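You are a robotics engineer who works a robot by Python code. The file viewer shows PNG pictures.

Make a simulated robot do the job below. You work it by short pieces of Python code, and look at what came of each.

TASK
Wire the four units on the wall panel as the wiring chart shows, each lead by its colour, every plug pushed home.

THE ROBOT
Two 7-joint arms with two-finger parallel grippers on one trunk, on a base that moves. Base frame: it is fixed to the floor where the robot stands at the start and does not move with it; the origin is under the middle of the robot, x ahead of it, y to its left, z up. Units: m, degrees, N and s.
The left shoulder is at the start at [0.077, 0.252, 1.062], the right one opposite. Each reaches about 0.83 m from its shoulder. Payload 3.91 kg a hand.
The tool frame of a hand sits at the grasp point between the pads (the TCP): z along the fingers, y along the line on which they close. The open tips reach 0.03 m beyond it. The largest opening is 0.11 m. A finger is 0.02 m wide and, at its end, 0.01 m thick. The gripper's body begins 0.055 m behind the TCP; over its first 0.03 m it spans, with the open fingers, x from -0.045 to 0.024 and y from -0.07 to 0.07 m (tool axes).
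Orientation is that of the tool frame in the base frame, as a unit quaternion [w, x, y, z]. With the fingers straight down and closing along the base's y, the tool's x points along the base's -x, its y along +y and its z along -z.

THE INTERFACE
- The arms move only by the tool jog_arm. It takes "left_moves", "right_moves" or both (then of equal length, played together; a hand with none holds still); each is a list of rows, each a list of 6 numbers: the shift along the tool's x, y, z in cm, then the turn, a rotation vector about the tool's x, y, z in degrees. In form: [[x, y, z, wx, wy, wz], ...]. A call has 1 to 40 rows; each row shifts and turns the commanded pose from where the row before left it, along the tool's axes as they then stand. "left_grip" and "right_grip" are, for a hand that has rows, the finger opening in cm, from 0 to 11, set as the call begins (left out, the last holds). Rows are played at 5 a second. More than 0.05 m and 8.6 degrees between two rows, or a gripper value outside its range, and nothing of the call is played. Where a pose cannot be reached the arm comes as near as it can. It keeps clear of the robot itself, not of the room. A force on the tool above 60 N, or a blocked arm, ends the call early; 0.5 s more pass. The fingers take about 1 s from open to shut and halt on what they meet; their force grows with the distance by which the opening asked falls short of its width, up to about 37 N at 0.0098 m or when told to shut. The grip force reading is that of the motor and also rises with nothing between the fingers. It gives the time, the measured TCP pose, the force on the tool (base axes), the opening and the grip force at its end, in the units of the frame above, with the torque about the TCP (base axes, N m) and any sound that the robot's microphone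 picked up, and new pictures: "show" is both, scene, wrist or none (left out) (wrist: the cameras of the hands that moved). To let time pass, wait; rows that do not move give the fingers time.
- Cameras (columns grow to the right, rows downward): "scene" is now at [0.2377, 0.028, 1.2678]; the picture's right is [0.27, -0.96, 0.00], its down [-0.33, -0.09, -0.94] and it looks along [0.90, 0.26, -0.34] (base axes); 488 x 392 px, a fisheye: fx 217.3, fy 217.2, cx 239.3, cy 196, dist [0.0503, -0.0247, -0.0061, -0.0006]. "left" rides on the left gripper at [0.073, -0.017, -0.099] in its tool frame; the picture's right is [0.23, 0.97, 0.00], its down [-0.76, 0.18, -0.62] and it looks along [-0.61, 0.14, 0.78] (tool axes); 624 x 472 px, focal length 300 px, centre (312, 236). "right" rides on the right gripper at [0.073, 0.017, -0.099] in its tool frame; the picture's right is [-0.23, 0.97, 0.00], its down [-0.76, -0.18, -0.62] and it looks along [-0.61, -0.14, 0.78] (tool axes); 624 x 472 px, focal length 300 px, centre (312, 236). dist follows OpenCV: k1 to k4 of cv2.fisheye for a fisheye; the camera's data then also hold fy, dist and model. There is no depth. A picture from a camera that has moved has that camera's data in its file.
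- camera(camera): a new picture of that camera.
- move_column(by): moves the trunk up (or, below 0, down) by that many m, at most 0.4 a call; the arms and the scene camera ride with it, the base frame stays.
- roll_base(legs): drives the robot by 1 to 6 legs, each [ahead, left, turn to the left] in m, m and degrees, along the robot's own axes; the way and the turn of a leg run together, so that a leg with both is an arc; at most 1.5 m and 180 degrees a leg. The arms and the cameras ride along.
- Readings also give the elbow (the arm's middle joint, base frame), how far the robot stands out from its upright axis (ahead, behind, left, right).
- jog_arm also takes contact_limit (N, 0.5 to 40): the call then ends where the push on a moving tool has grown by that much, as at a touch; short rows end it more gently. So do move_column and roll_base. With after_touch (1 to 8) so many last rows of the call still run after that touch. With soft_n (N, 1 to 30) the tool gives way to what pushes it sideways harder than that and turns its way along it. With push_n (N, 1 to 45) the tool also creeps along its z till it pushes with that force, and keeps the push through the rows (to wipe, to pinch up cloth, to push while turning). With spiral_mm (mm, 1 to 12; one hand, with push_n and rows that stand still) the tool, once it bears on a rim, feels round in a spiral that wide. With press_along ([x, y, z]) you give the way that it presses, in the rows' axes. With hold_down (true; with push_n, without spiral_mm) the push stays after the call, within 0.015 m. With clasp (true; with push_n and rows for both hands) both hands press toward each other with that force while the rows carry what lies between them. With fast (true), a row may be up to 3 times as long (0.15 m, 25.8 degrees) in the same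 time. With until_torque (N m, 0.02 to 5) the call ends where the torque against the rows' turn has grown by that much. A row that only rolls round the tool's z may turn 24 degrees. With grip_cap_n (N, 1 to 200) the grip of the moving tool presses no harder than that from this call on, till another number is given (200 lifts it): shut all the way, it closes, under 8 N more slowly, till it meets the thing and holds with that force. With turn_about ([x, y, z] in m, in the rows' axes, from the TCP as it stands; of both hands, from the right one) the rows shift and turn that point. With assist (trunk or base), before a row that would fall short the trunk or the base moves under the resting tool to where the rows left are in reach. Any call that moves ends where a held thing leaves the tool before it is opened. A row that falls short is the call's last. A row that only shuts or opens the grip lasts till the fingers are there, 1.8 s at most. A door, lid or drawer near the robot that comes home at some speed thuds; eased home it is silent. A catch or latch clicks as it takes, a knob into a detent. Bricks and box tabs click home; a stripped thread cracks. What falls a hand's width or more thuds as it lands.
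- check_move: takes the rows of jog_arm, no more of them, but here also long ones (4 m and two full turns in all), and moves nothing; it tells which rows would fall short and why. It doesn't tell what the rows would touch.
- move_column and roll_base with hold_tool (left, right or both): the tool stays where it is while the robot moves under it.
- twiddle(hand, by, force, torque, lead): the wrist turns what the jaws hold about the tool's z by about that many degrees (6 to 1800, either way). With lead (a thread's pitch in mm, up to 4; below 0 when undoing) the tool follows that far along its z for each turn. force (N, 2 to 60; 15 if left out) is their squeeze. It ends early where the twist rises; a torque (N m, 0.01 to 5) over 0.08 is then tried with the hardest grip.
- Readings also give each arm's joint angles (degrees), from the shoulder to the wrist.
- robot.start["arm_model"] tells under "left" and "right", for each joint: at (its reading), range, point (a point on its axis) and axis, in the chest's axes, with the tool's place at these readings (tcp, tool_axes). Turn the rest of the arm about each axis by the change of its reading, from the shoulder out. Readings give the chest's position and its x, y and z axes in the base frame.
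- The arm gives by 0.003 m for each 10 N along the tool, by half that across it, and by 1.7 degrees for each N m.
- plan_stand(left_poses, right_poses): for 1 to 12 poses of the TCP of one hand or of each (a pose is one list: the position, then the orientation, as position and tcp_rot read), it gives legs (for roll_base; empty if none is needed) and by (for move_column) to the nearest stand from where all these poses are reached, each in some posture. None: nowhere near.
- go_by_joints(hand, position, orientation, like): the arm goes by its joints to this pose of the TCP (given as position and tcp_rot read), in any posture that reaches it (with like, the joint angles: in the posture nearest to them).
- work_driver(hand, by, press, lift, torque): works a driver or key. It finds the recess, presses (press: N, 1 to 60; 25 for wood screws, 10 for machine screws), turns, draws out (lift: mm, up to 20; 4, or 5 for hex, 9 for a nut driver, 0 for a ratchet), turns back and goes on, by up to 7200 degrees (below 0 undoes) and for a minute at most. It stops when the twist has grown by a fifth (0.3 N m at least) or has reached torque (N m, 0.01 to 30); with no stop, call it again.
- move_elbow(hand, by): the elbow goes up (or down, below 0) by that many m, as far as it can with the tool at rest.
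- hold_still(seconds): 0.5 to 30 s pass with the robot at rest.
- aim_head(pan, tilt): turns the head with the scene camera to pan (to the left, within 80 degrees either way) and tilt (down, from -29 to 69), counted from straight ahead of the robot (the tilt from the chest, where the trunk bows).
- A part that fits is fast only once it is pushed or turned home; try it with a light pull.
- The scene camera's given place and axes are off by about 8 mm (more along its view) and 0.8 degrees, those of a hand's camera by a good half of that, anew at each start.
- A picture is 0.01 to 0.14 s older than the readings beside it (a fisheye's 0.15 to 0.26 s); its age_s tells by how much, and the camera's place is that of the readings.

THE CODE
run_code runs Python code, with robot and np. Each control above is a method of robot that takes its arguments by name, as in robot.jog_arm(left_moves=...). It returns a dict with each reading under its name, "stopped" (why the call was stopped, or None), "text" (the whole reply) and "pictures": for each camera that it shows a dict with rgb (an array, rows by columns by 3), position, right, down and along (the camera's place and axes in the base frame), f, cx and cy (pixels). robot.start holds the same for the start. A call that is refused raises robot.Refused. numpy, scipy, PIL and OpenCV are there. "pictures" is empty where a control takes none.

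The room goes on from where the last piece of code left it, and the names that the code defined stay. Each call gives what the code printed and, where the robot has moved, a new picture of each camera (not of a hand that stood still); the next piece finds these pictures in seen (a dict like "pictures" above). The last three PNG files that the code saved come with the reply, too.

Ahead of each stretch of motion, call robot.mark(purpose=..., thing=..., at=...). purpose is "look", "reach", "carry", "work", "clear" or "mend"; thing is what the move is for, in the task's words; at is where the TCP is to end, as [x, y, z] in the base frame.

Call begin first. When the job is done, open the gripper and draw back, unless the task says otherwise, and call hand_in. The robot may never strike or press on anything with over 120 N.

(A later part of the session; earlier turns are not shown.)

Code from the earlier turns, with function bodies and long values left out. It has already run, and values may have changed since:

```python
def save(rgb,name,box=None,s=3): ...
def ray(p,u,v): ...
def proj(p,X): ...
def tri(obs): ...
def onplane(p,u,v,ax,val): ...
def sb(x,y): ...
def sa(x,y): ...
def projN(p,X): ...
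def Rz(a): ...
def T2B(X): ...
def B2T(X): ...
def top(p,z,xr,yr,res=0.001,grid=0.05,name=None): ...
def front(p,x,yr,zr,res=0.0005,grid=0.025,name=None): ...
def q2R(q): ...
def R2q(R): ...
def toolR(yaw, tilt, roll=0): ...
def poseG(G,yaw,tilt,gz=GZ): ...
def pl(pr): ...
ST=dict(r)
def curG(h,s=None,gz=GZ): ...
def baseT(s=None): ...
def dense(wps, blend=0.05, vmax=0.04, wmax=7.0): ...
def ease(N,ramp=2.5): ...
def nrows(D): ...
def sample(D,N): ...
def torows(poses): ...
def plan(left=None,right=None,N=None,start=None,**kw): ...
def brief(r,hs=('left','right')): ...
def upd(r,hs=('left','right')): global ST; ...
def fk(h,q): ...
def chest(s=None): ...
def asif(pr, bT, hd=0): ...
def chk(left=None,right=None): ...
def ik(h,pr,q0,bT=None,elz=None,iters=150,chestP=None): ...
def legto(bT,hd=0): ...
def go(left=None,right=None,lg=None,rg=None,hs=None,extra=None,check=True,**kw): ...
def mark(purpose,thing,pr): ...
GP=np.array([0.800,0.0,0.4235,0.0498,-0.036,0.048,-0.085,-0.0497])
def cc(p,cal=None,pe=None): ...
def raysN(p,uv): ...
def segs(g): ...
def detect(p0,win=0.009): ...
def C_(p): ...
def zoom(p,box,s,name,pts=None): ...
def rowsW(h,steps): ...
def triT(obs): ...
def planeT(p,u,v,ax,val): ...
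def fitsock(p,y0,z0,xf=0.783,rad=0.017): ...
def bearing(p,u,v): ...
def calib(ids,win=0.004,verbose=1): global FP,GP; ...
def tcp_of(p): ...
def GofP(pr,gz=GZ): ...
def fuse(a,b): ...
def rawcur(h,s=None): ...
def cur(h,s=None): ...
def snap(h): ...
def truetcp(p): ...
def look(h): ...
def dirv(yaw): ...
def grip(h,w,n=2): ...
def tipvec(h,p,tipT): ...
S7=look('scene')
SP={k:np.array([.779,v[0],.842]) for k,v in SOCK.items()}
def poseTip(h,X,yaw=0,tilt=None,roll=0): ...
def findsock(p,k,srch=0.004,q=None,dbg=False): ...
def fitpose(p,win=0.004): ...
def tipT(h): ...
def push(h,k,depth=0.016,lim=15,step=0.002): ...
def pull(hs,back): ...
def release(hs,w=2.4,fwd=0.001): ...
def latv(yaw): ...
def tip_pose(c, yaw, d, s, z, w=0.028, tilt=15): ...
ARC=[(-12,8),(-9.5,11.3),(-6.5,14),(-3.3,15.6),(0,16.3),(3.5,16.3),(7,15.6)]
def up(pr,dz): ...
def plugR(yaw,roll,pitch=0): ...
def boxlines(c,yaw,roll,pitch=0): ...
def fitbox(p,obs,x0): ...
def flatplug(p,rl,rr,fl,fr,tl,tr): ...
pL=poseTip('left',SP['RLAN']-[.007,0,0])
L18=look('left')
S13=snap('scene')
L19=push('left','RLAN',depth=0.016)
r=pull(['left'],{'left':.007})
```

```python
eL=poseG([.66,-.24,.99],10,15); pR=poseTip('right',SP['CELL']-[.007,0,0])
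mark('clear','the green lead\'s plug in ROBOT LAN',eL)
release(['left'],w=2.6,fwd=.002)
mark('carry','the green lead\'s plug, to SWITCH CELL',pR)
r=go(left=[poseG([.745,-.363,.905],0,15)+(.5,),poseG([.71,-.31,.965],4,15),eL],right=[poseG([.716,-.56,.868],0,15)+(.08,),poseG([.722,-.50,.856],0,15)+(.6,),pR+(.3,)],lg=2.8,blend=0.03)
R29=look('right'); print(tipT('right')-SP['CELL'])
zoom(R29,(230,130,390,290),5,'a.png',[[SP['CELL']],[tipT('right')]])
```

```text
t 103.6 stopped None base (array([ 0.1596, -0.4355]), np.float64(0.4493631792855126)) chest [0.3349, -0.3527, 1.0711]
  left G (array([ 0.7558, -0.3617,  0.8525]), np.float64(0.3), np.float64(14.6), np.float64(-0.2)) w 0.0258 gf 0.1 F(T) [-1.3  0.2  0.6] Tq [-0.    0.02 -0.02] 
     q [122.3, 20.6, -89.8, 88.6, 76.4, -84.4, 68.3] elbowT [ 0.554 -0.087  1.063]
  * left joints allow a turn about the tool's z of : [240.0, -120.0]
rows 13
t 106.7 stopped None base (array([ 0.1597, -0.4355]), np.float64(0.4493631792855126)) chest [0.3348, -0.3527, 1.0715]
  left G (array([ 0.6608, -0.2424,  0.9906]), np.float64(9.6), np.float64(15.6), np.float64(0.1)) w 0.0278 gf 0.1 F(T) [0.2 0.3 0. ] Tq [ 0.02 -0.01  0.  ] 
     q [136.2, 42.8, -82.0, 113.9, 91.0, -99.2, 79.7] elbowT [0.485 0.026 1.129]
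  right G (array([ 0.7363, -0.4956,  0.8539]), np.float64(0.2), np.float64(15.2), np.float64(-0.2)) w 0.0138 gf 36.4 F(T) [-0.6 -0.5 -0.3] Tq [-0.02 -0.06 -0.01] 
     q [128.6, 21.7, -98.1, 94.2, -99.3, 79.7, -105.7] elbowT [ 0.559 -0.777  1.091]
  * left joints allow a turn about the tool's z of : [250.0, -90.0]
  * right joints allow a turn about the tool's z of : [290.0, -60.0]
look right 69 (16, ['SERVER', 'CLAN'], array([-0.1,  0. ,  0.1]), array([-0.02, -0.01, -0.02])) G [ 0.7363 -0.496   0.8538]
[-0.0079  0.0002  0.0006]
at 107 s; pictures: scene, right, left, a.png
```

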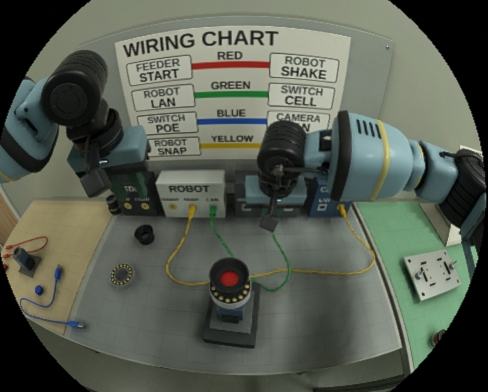

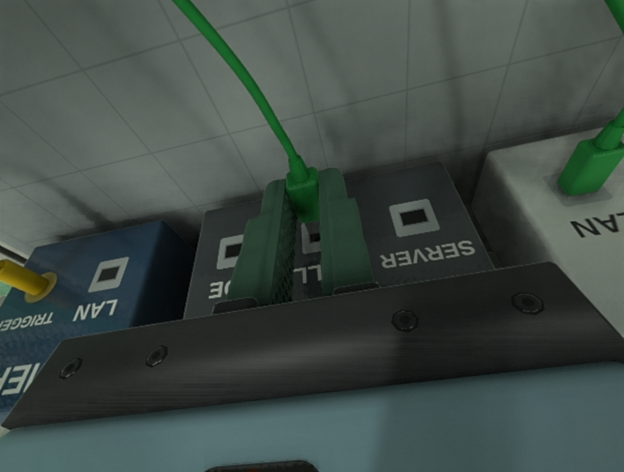

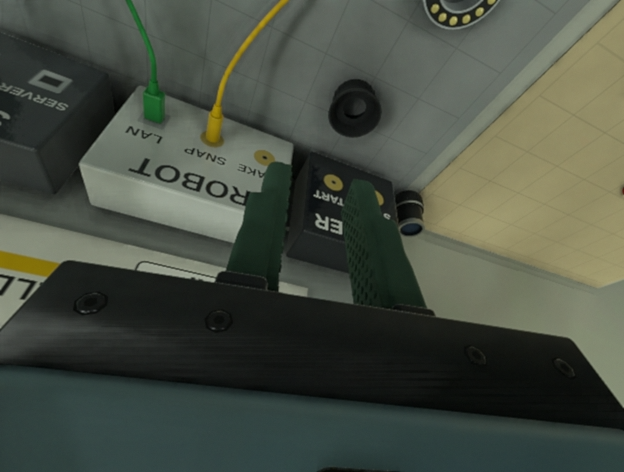

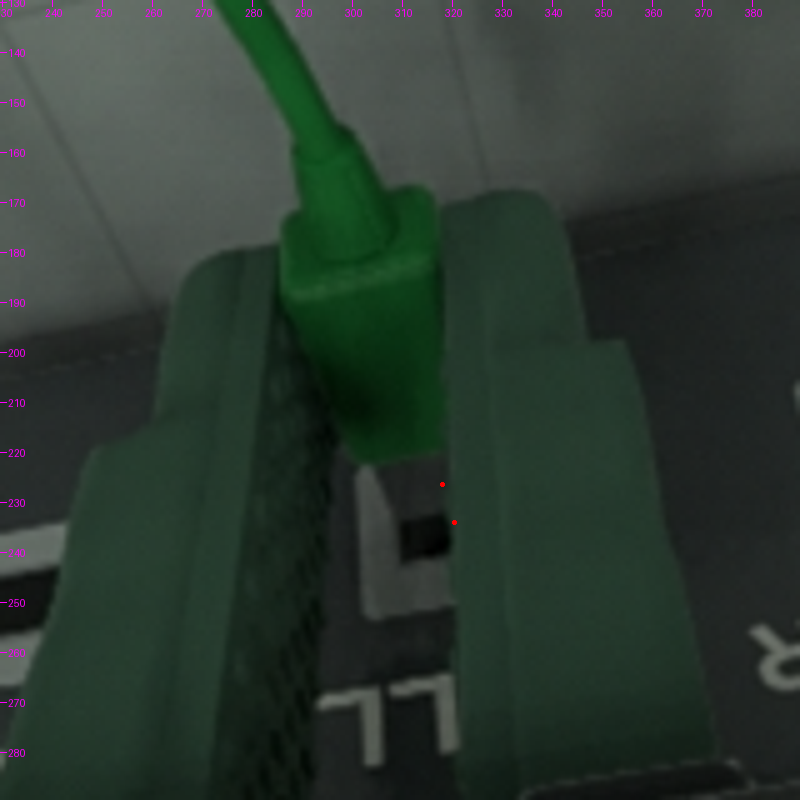

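```python
mark('work','the green lead\'s plug into SWITCH CELL',poseTip('right',SP['CELL']+[.012,0,0]))
R30=push('right','CELL',depth=0.016)
def pulltest(h,k,name):
    F=-B2T(ST[h+'_ft_force'])[0]; back=(F+2.8)/2.2/1000
    mark('work','light pull on '+name,cur(h))
    r=pull([h],{h:back}); p=look(h); print(tipT(h)-SP[k]); return p
if 'snap' in str(ST.get('heard')): R31=pulltest('right','CELL','the green lead\'s plug in SWITCH CELL')
zoom(R30,(230,130,390,290),5,'a.png')
```

```text
t 109.5 stopped None base (array([ 0.1597, -0.4355]), np.float64(0.4493631792855126)) chest [0.3335, -0.3537, 1.0726]
  right G (array([ 0.7557, -0.4959,  0.854 ]), np.float64(0.3), np.float64(14.7), np.float64(-0.2)) w 0.0138 gf 36.9 F(T) [-10.6  -1.7   1.8] Tq [-0.09  0.2  -0.08] 
     q [128.0, 20.0, -97.8, 88.4, -98.3, 79.5, -109.9] elbowT [ 0.563 -0.767  1.09 ]
  * right joints allow a turn about the tool's z of : [300.0, -60.0]
  * heard : snap
look right 70 (9, ['SERVER', 'POE', 'CLAN'], array([-0.1, -0.2, -0.3]), array([ 0.  , -0.01, -0.01])) G [ 0.7557 -0.4961  0.8535]
tip-socket [0.0114 0.     0.0001]
t 110.7 stopped None base (array([ 0.1597, -0.4355]), np.float64(0.4493631792855126)) chest [0.3351, -0.3514, 1.0723]
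  right G (array([ 0.7556, -0.4958,  0.8536]), np.float64(0.1), np.float64(15.3), np.float64(-0.3)) w 0.0138 gf 36.8 F(T) [ 4.7 -0.8  0. ] Tq [-0.02 -0.08 -0.02] 
     q [128.1, 20.4, -97.9, 89.6, -99.3, 79.2, -108.8] elbowT [ 0.558 -0.773  1.09 ]
  * left_mean force : [-0.09, 0.21, -0.37]
  * right_mean force : [4.21, 0.35, -0.28]
  * right joints allow a turn about the tool's z of : [300.0, -60.0]
right mean F(T) [ 4.13 -0.87 -0.28]
look right 71 (9, ['SERVER', 'POE', 'CLAN'], array([ 0.2,  0. , -0.3]), array([-0.01, -0.01,  0.05])) G [ 0.7558 -0.4961  0.8531]
[ 0.0115 -0.      0.    ]
at 111 s; pictures: scene, right, a.png
```

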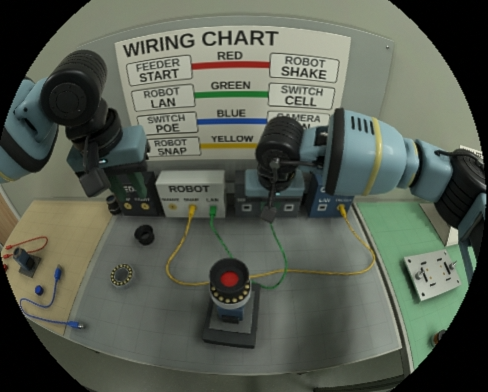

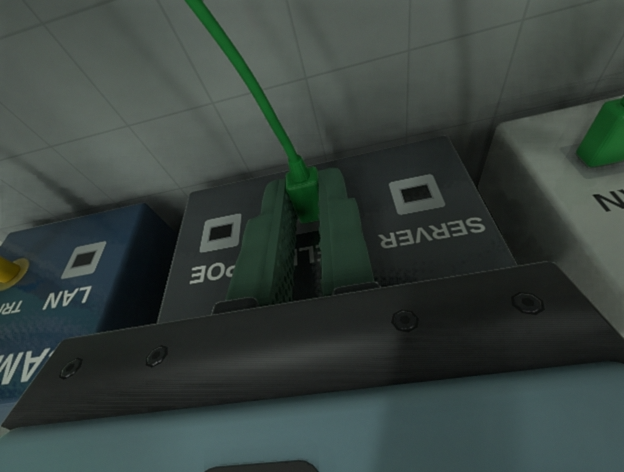

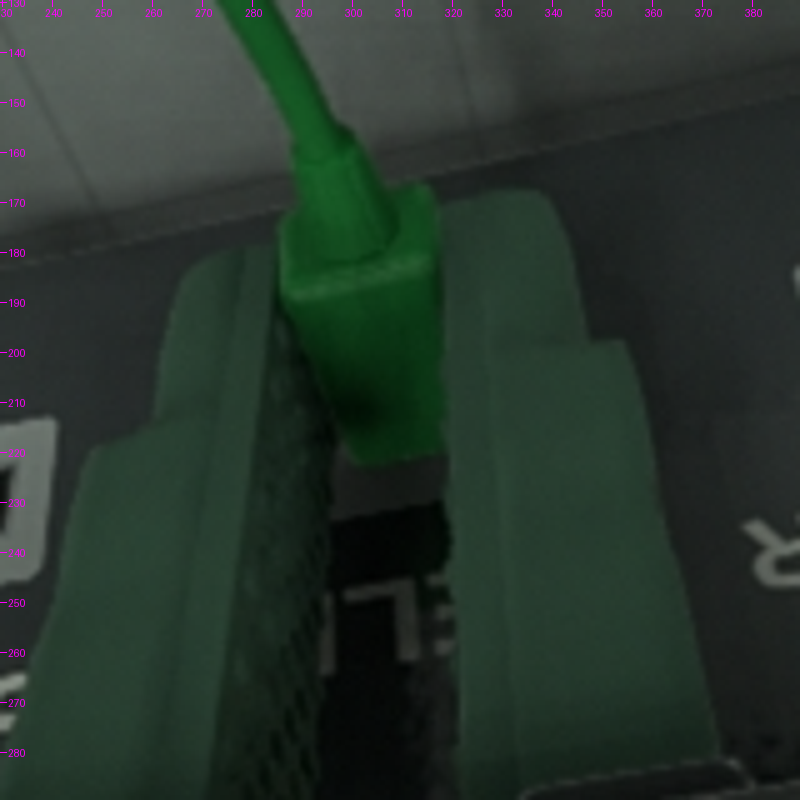

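```python
print(*[np.round(x,2) for x in ik('left',poseTip('left',SP['POE']+[.012,0,0]),np.array([122,20,-90,87,77,-85,67.]),(0.16,-0.46),1.07)])
eR=poseG([.64,-.56,1.05],-35,15)
mark('clear','the green lead\'s plug in SWITCH CELL',eR)
release(['right'],w=2.6,fwd=.0015)
r=go(right=[poseG([.744,-.496,.905],0,15)+(.5,),poseG([.70,-.53,1.0],-12,15),eR],rg=2.8)
S14=snap('scene'); save(S14['rgb'],'a.png',(60,100,440,392),3)
mark('reach','the blue lead',poseG([.57,-.124,1.05],-35,15))
r=robot.roll_base(legs=[legto((0.09,0.0))]); upd(r)
R32=look('right'); L21=look('left'); S15=look('scene')
top(C_(S15),GP[0]+.002,(0.39,0.63),(-0.14,0.18),res=0.0003,grid=0.02,name='b.png')
top(C_(S7),GP[0]+.002,(0.39,0.63),(-0.14,0.18),res=0.0003,grid=0.02,name='c.png')
```

```text
[124.04  -6.37 -92.87  63.3   78.77 -82.88  70.53] 0.0 [ 0.61 -0.07  1.07]
t 111.4 stopped None base (array([ 0.1597, -0.4355]), np.float64(0.4493631792855126)) chest [0.3347, -0.3514, 1.0723]
  right G (array([ 0.7544, -0.4959,  0.8521]), np.float64(0.1), np.float64(15.4), np.float64(-0.3)) w 0.026 gf 0.0 F(T) [ 0.  -0.2  0.4] Tq [-0.02 -0.   -0.03] 
     q [128.0, 20.4, -98.0, 89.8, -99.4, 79.1, -108.6] elbowT [ 0.562 -0.77   1.092]
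  * right joints allow a turn about the tool's z of : [300.0, -60.0]
rows 12
t 114.3 stopped None base (array([ 0.1597, -0.4355]), np.float64(0.4493631792855126)) chest [0.3346, -0.3515, 1.0726]
  right G (array([ 0.6402, -0.5593,  1.0513]), np.float64(-35.3), np.float64(14.9), np.float64(0.0)) w 0.0279 gf 0.0 F(T) [-0.6 -0.5 -0.6] Tq [ 0.01  0.05 -0.05] 
     q [150.2, 29.3, -88.7, 105.2, -76.4, 103.4, -68.6] elbowT [ 0.512 -0.821  1.207]
  * right joints allow a turn about the tool's z of : [240.0, -100.0]
t 118.8 stopped None base (array([ 0.0836, -0.0014]), np.float64(0.6493631792855119)) chest [0.1417, 0.0398, 1.0721]
  left G (array([0.5874, 0.1897, 0.9902]), np.float64(9.6), np.float64(15.6), np.float64(0.1)) w 0.0278 gf 0.1 F(T) [ 0.4  0.3 -0.8] Tq [ 0.01 -0.03 -0.02] 
     q [136.1, 42.8, -82.0, 114.0, 91.0, -99.2, 79.8] elbowT [0.413 0.457 1.127]
  right G (array([ 0.5686, -0.1287,  1.0512]), np.float64(-35.1), np.float64(14.9), np.float64(-0.0)) w 0.0279 gf 0.1 F(T) [0.2 0.5 0.3] Tq [ 0.01 -0.03  0.02] 
     q [150.2, 29.2, -88.7, 105.2, -76.4, 103.3, -68.6] elbowT [ 0.437 -0.388  1.205]
look right 73 (77, ['STOP'], array([ 0.8, -0.5, -1. ]), array([0.01, 0.  , 0.06])) G [ 0.568  -0.1275  1.0509]
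look left 74 (60, [], array([ 0.3,  0.5, -0.6]), array([ 0.03,  0.03, -0.03])) G [0.5866 0.1895 0.9905]
at 119 s; pictures: scene, right, left, a.png, b.png, c.png
```

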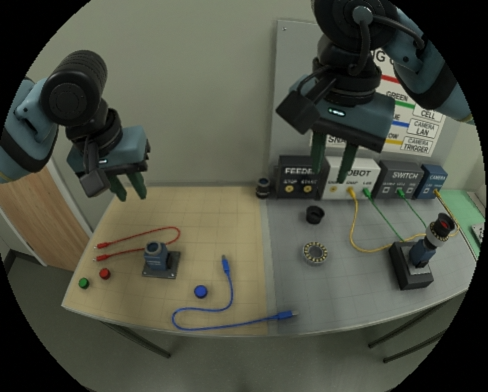

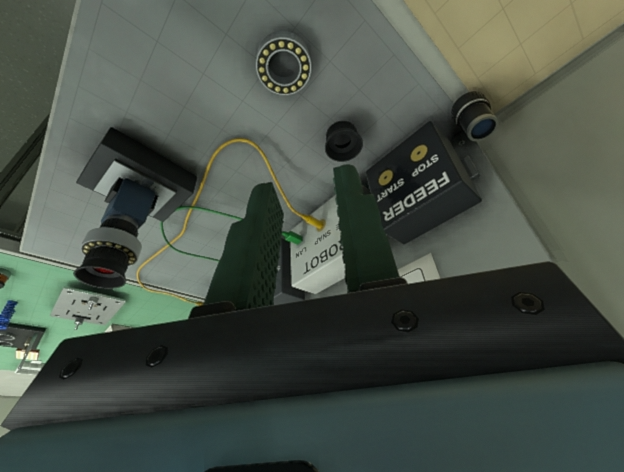

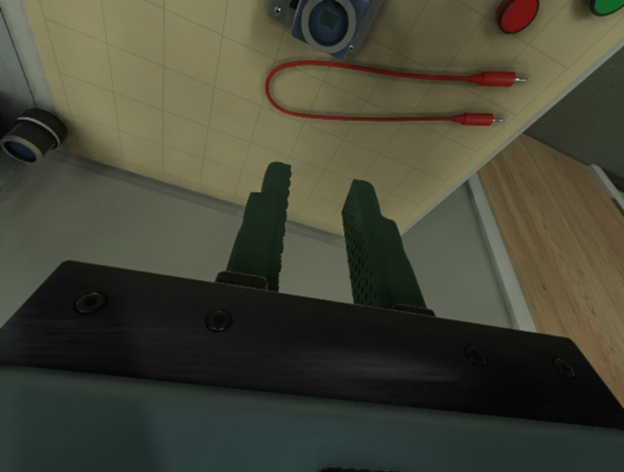

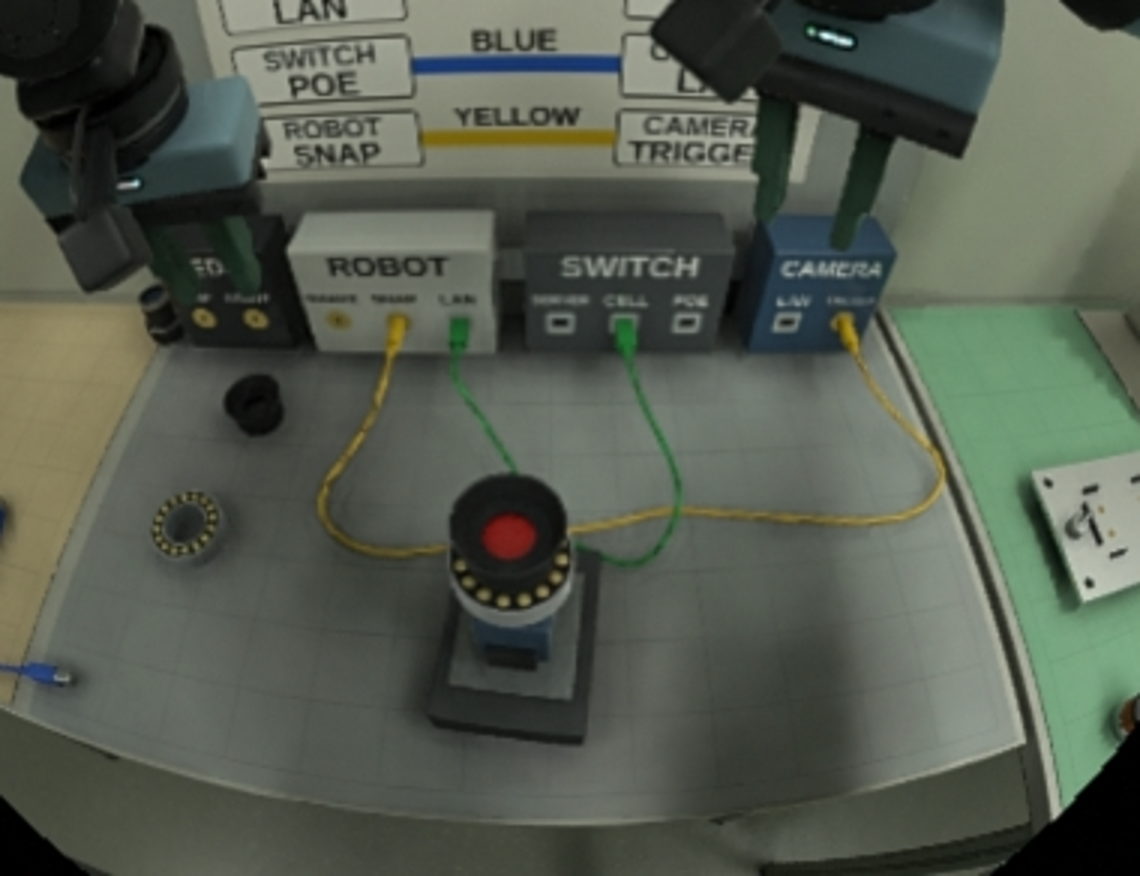

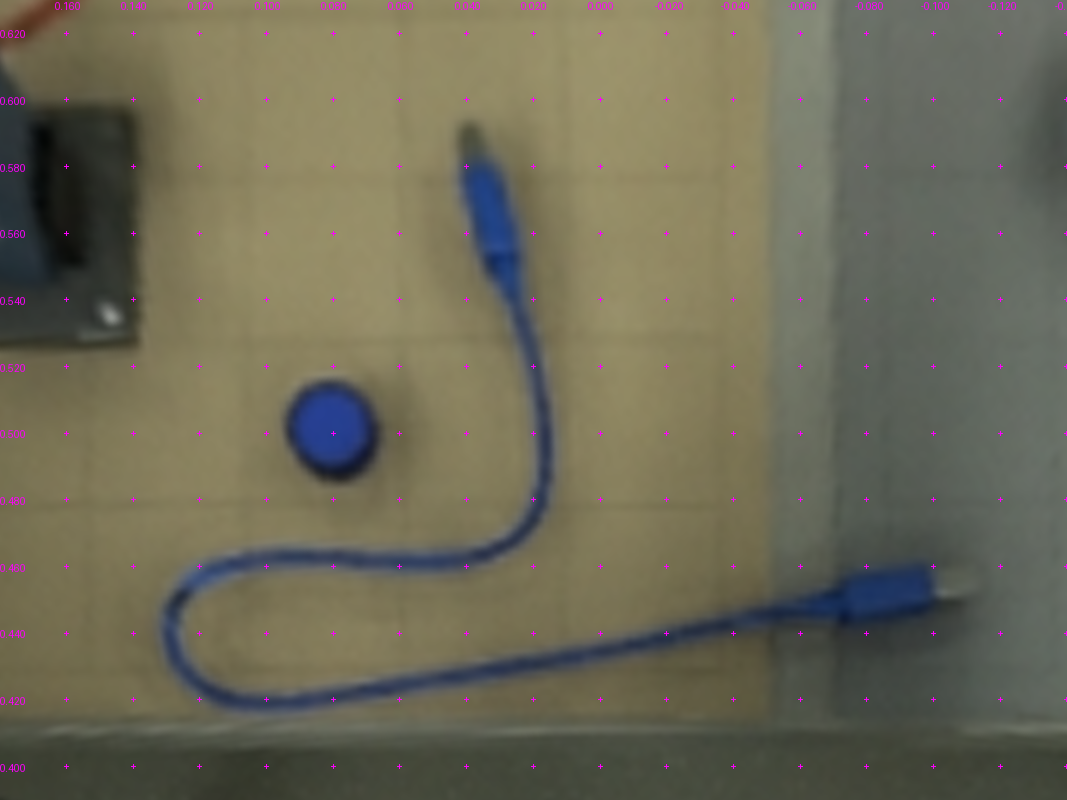

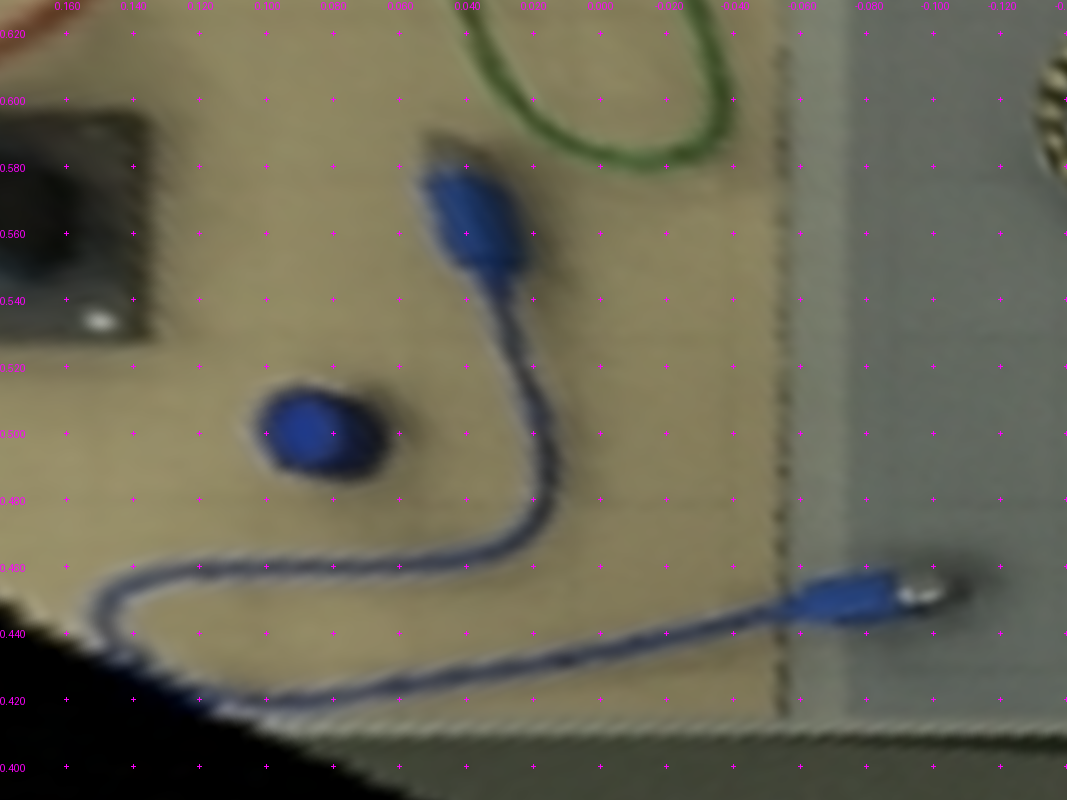

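```python
hov=poseG([.451,-.077,.868],-82,15)
mark('reach','the blue lead\'s near plug',hov)
r=go(right=[poseG([.47,-.085,.93],-75,15),hov+(.7,)])
R33=look('right')
zoom(R33,(250,70,390,200),7,'a.png')
top(C_(R33),GP[0]+.015,(0.425,0.485),(-0.125,-0.045),res=0.0001,grid=0.01,name='b.png')
```

```text
rows 11
t 121.5 stopped None base (array([ 0.0835, -0.0013]), np.float64(0.6493631792855119)) chest [0.142, 0.0401, 1.0733]
  right G (array([ 0.4508, -0.0772,  0.8692]), np.float64(-81.8), np.float64(15.1), np.float64(0.1)) w 0.0279 gf 0.0 F(T) [ 0.6 -0.5  0.4] Tq [-0.   -0.01 -0.03] 
     q [139.6, 16.6, -103.2, 122.4, -78.7, 89.5, 4.7] elbowT [ 0.481 -0.318  1.156]
  * right joints allow a turn about the tool's z of : [180.0, -180.0]
look right 76 (28, [], array([0.1, 0.2, 1.1]), array([ 0.02,  0.02, -0.01])) G [ 0.451  -0.0775  0.8688]
at 121 s; pictures: scene, right, a.png, b.png
```

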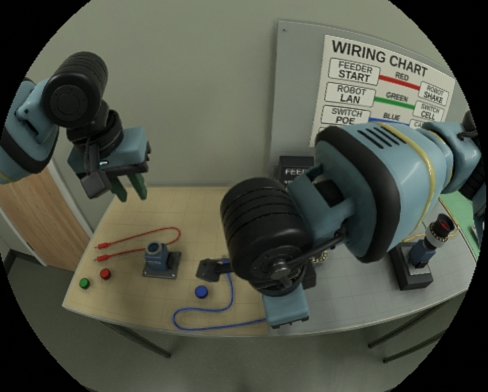

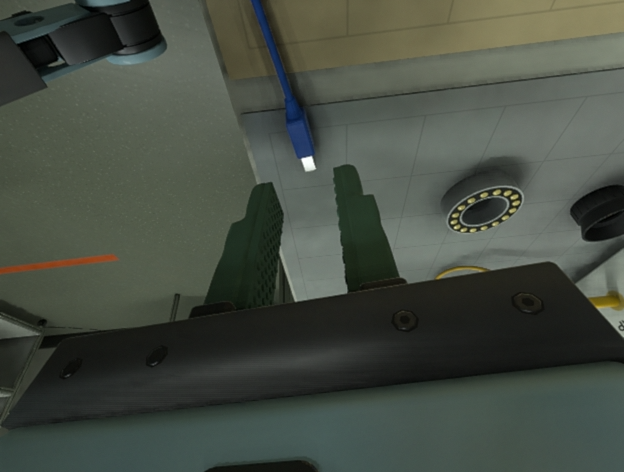

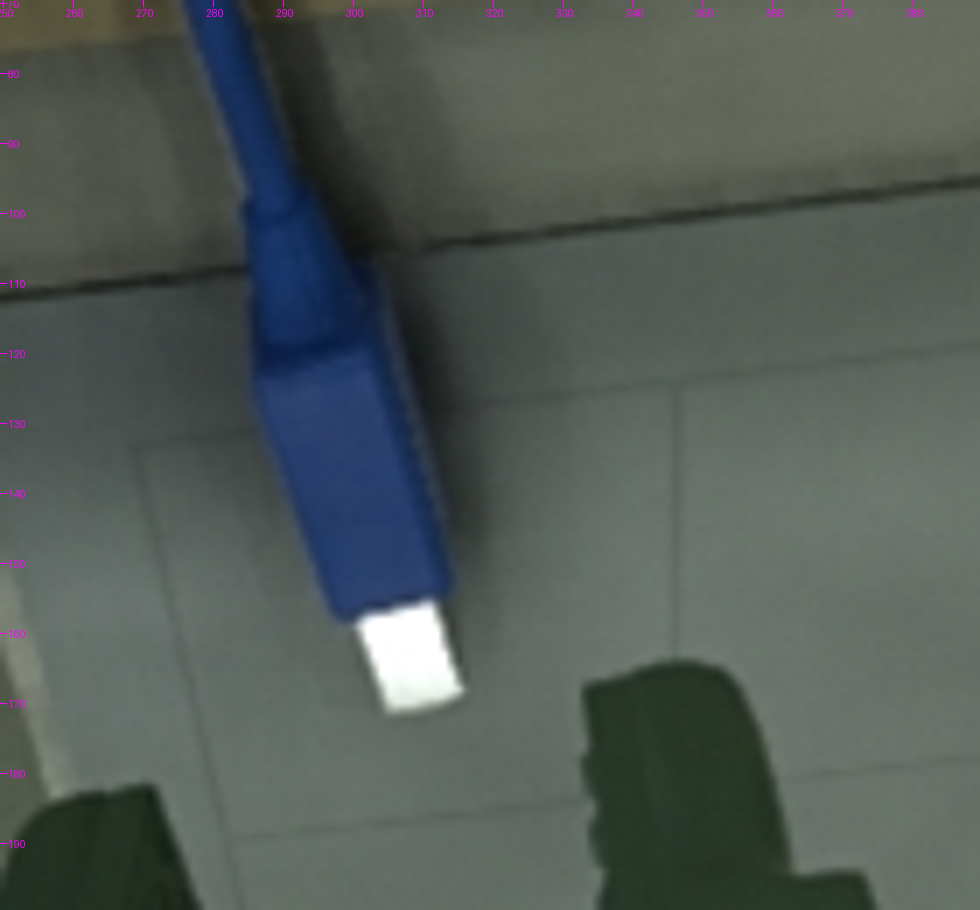

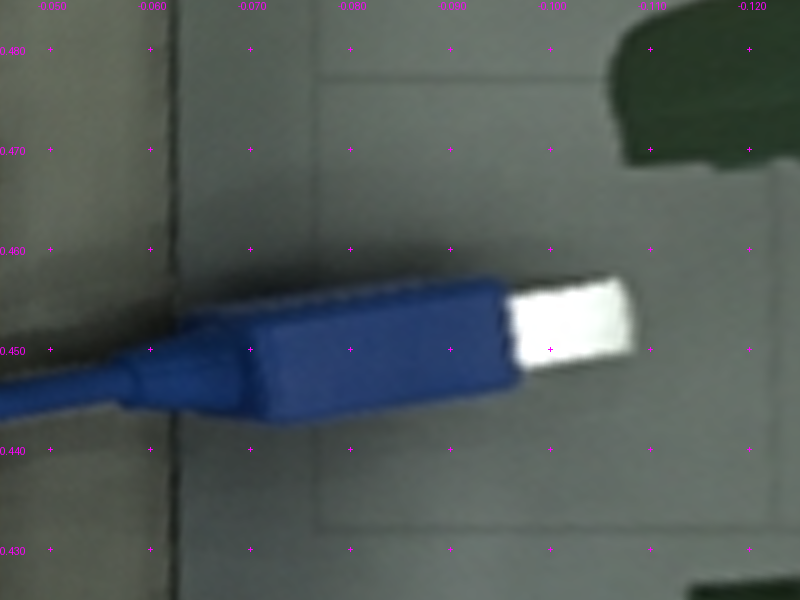

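```python
c2=(.4498,-.0836); y2=-82
st=tip_pose(c2,y2,1,-16,7.5)
mark('reach','the blue lead\'s near plug',st)
r=go(right=[up(st,.025)+(.6,),st+(.35,)],blend=0.012)
R34=look('right'); print('err',B2T(cur('right')[0]-st[0]))
mark('work','tip the blue lead\'s near plug onto its flat side',tip_pose(c2,y2,1,*ARC[-1]))
r=go(right=[tip_pose(c2,y2,1,*a)+(.1,) for a in ARC],blend=0.002)
R35=look('right'); zoom(R35,(220,100,380,250),6,'a.png')
```

```text
rows 6
t 123.1 stopped None base (array([ 0.0835, -0.0013]), np.float64(0.6493631792855119)) chest [0.141, 0.0386, 1.0753]
  right G (array([ 0.455 , -0.0895,  0.8156]), np.float64(-82.1), np.float64(14.9), np.float64(-0.2)) w 0.0279 gf 0.1 F(T) [-0.5  0.7  0.4] Tq [ 0.02 -0.03  0.03] 
     q [134.3, 17.4, -109.2, 122.6, -86.4, 85.7, 5.4] elbowT [ 0.488 -0.323  1.123]
  * right joints allow a turn about the tool's z of : [180.0, -170.0]
look right 77 (10, [], array([-0.1,  0.1, -0.1]), array([-0.02,  0.  , -0.01])) G [ 0.4548 -0.0893  0.8153]
err [ 0.     -0.0003 -0.0005]
rows 9
t 125.2 stopped None base (array([ 0.0835, -0.0013]), np.float64(0.6493631792855119)) chest [0.141, 0.0386, 1.0752]
  right G (array([ 0.478 , -0.0857,  0.8244]), np.float64(-82.3), np.float64(15.0), np.float64(0.1)) w 0.0279 gf 0.0 F(T) [ 0.4  0.8 -0.3] Tq [ 0.01 -0.01 -0.02] 
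     q [134.8, 17.3, -108.2, 118.5, -85.6, 86.8, 1.4] elbowT [ 0.484 -0.323  1.128]
  * right joints allow a turn about the tool's z of : [170.0, -170.0]
look right 78 (12, [], array([-0. , -0.7, -0.8]), array([-0.01,  0.03,  0.03])) G [ 0.4775 -0.0847  0.8239]
at 126 s; pictures: scene, right, a.png
```

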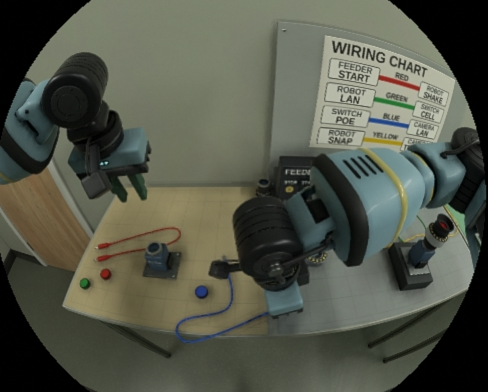

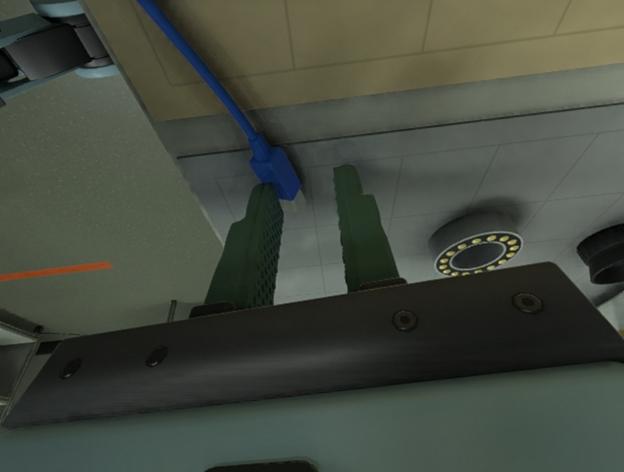

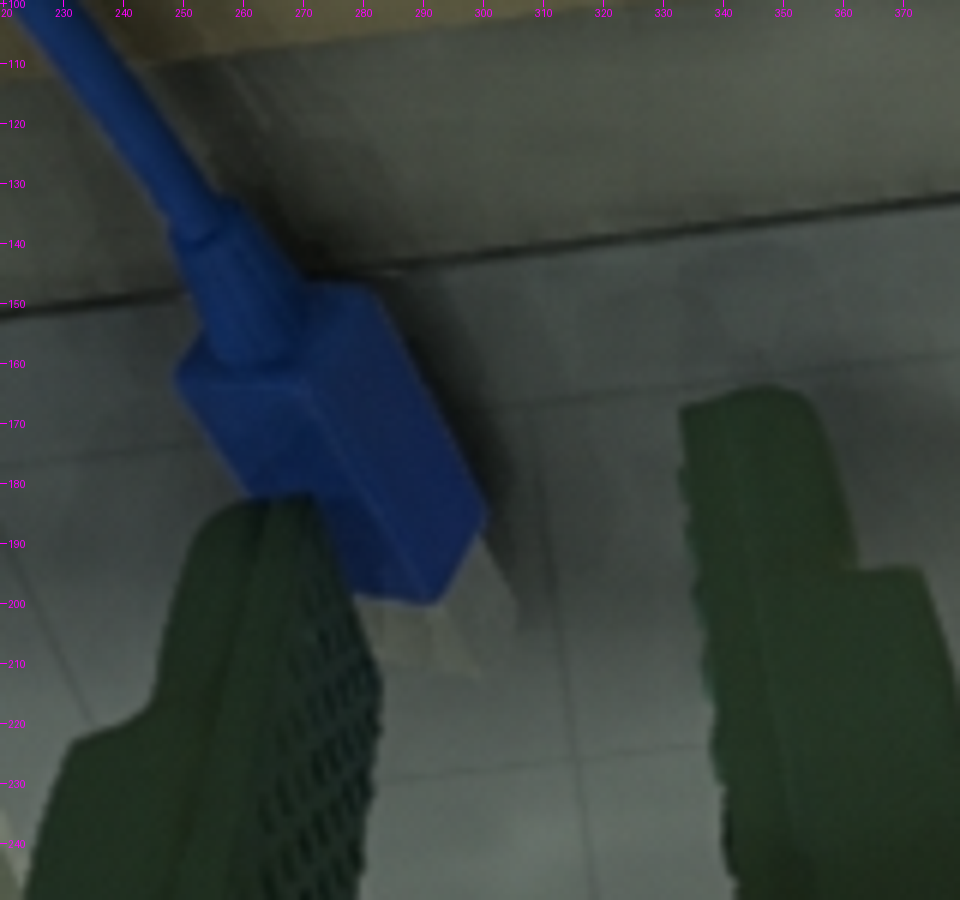

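```python
BL,BW,BH=0.0255,0.0108,0.0140
print('(ii)'); bA=fitbox(R35,[((-1,-1,-1),(248.3,162)),((-1,-1,1),(270,163)),((-1,1,1),(282,146.5)),((1,-1,1),(292,200.5)),((1,1,1),(301,186))],[465,-82,-75,-60])
print('(i)'); bB=fitbox(R35,[((-1,-1,1),(248.3,162)),((-1,1,1),(270,163)),((-1,1,-1),(282,146.5)),((1,1,1),(292,200.5)),((1,1,-1),(301,186))],[465,-82,-75,30])
zoom(R35,(230,120,330,230),8,'a.png',boxlines(*bA)); zoom(R35,(230,120,330,230),8,'b.png',boxlines(*bB))
S16=look('scene'); top(C_(S16),GP[0]+.002,(0.36,0.63),(-0.14,0.18),res=0.0003,grid=0.02,name='c.png')
```

```text
(ii)
[ 0.4635 -0.0812  0.811 ] [-76.8 -59.4] [-0.9 -0.6  0.7  0.9  0.   0.6 -0.1  0.   0.2 -1.2]
(i)
[ 0.4643 -0.0807  0.8115] [-78.4  28. ] [ 2.1  1.7 -0.6  2.4  1.  -2.6 -2.5  1.8 -0.3 -3.9]
at 126 s; pictures: a.png, b.png, c.png
```

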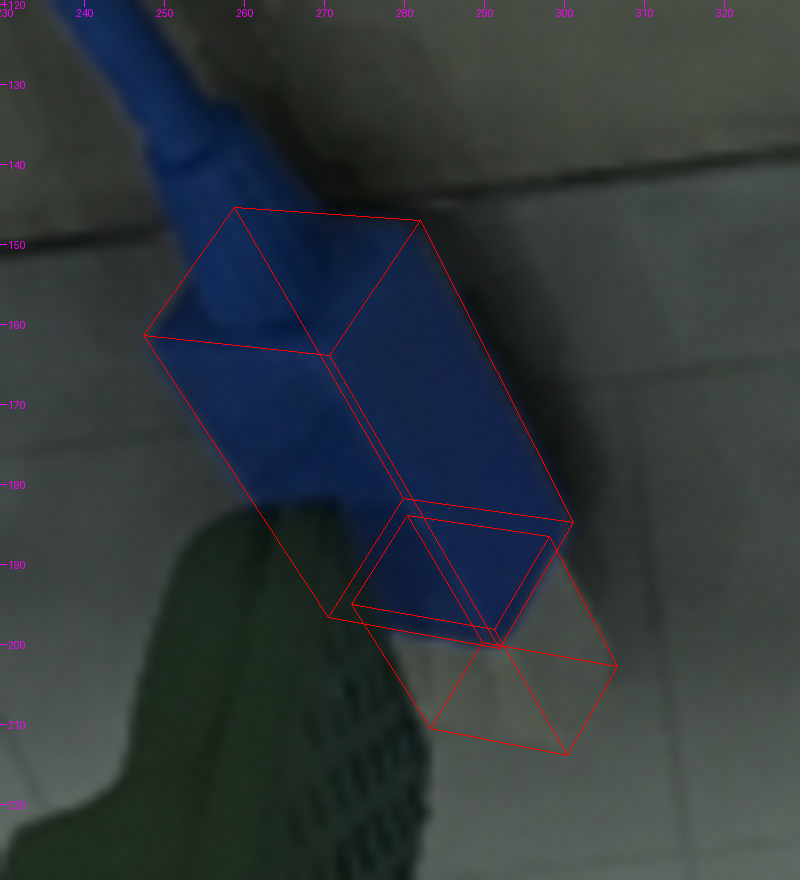

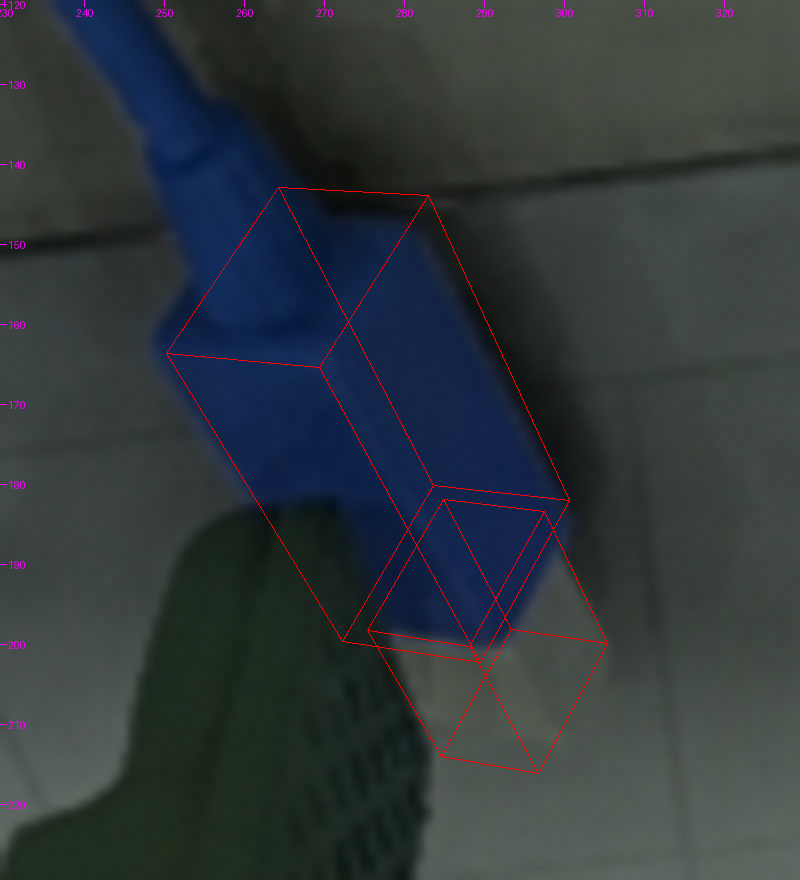

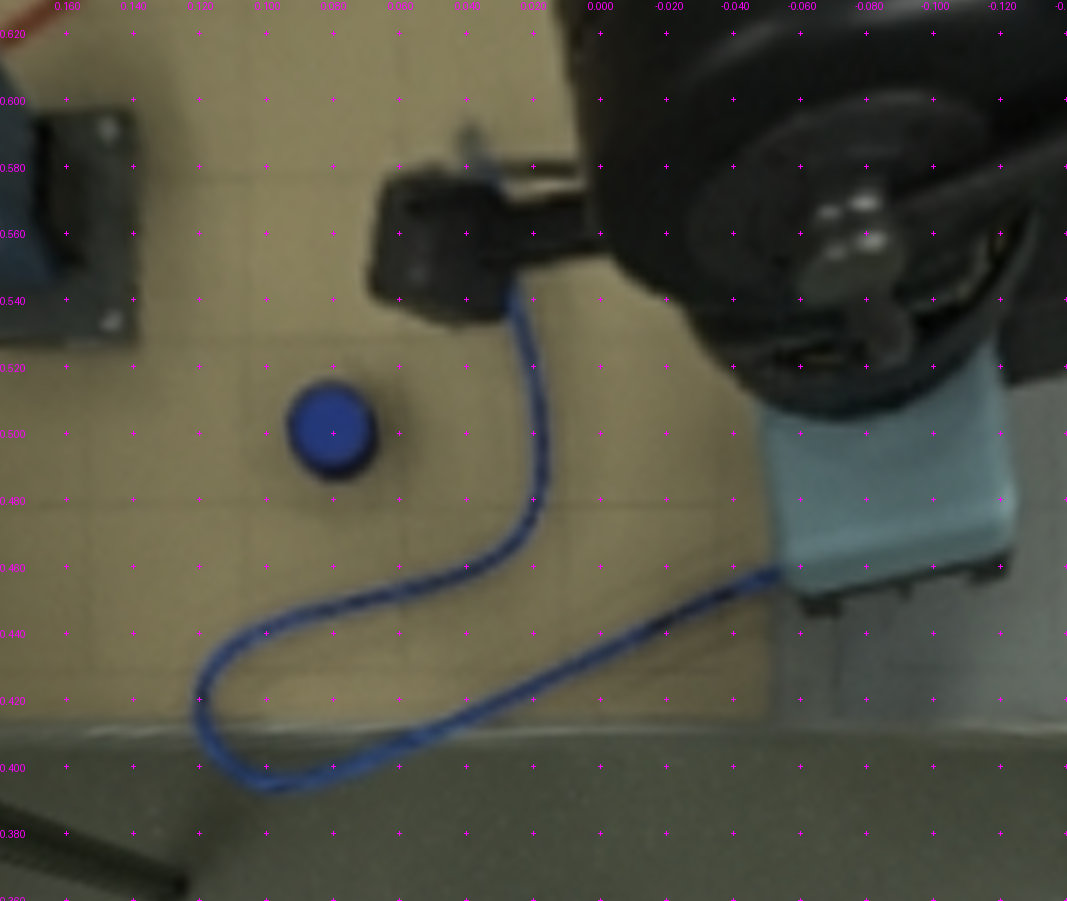

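```python
mark('work','tip the blue lead\'s near plug onto its flat side',tip_pose(c2,y2,1,10,11.3))
r=go(right=[tip_pose(c2,y2,1,9.5,13.6)+(.06,),tip_pose(c2,y2,1,10,11.3)+(.06,)],blend=0.001)
R36=look('right'); zoom(R36,(220,100,380,250),6,'a.png')
S17=look('scene'); top(C_(S17),GP[0]+.002,(0.36,0.63),(-0.14,0.18),res=0.0003,grid=0.02,name='c.png')
```

```text
rows 5
t 126.6 stopped None base (array([ 0.0835, -0.0013]), np.float64(0.6493631792855119)) chest [0.1411, 0.0387, 1.0752]
  right G (array([ 0.48  , -0.083 ,  0.8195]), np.float64(-81.9), np.float64(14.7), np.float64(0.1)) w 0.0275 gf 0.0 F(T) [1.1 0.2 0.8] Tq [ 0.01 -0.02  0.01] 
     q [134.3, 17.5, -108.5, 118.1, -86.4, 86.3, 0.7] elbowT [ 0.49  -0.324  1.127]
  * right joints allow a turn about the tool's z of : [170.0, -170.0]
look right 80 (10, [], array([0.5, 0.4, 0.1]), array([-0.03,  0.02,  0.02])) G [ 0.4809 -0.0843  0.8203]
at 127 s; pictures: scene, right, a.png, c.png
```

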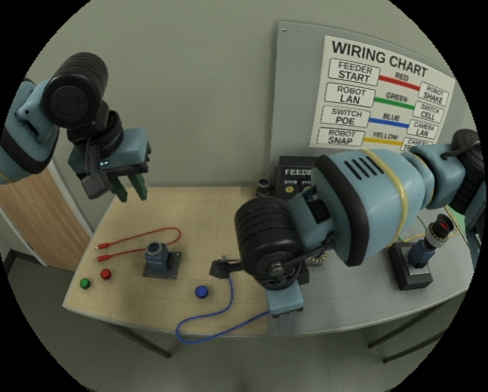

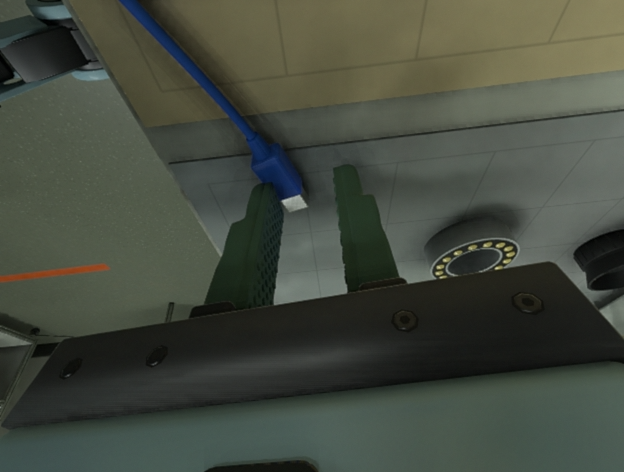

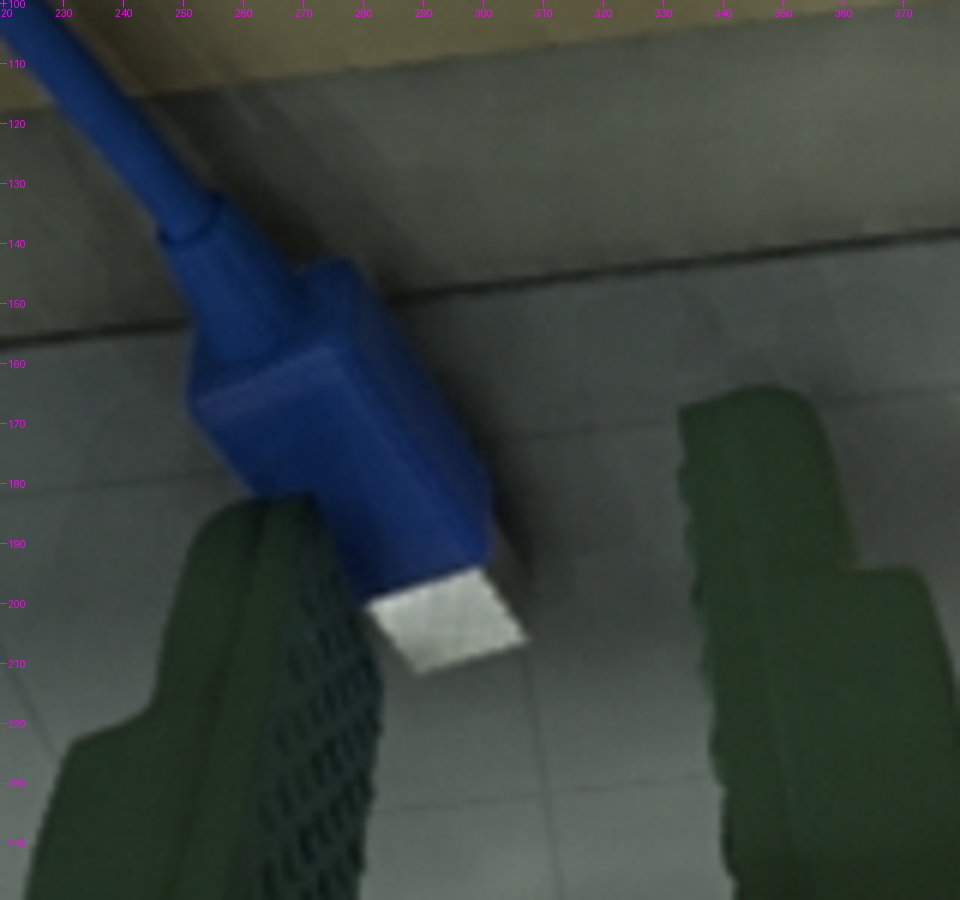

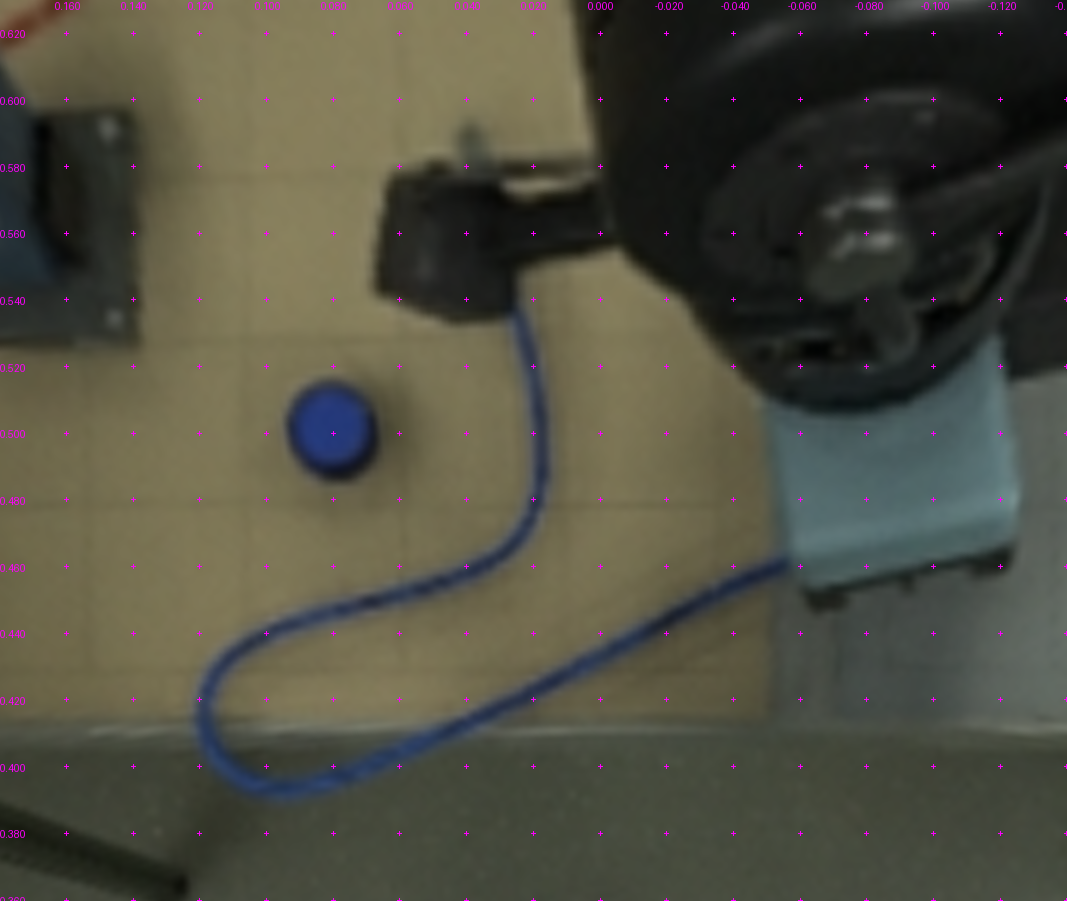

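```python
bA=fitbox(R36,[((-1,-1,-1),(250,166.5)),((-1,-1,1),(276,157)),((-1,1,1),(278.5,142)),((1,-1,1),(301,193)),((1,1,1),(302,179))],[467,-82,-75,-88])
zoom(R36,(230,120,330,230),8,'a.png',boxlines(*bA))
c2,t2,y2=flatplug(R36,(250,166.5),(276,157),(278.5,201),(301,193),(288.7,212),(307.7,206))
```

```text
[ 0.468  -0.0793  0.8087] [-71.4 -85.3] [-0.5  0.2  0.5  0.1 -0.2 -0.6  0.3  0.8 -0.1 -0.4]
c [ 0.4678 -0.0794  0.8084] tip [ 0.475  -0.1035  0.8084] yaw -72.5 len 0.0255 w 0.0131 nose w 0.0113 c-tip 0.0251
at 127 s; pictures: a.png
```

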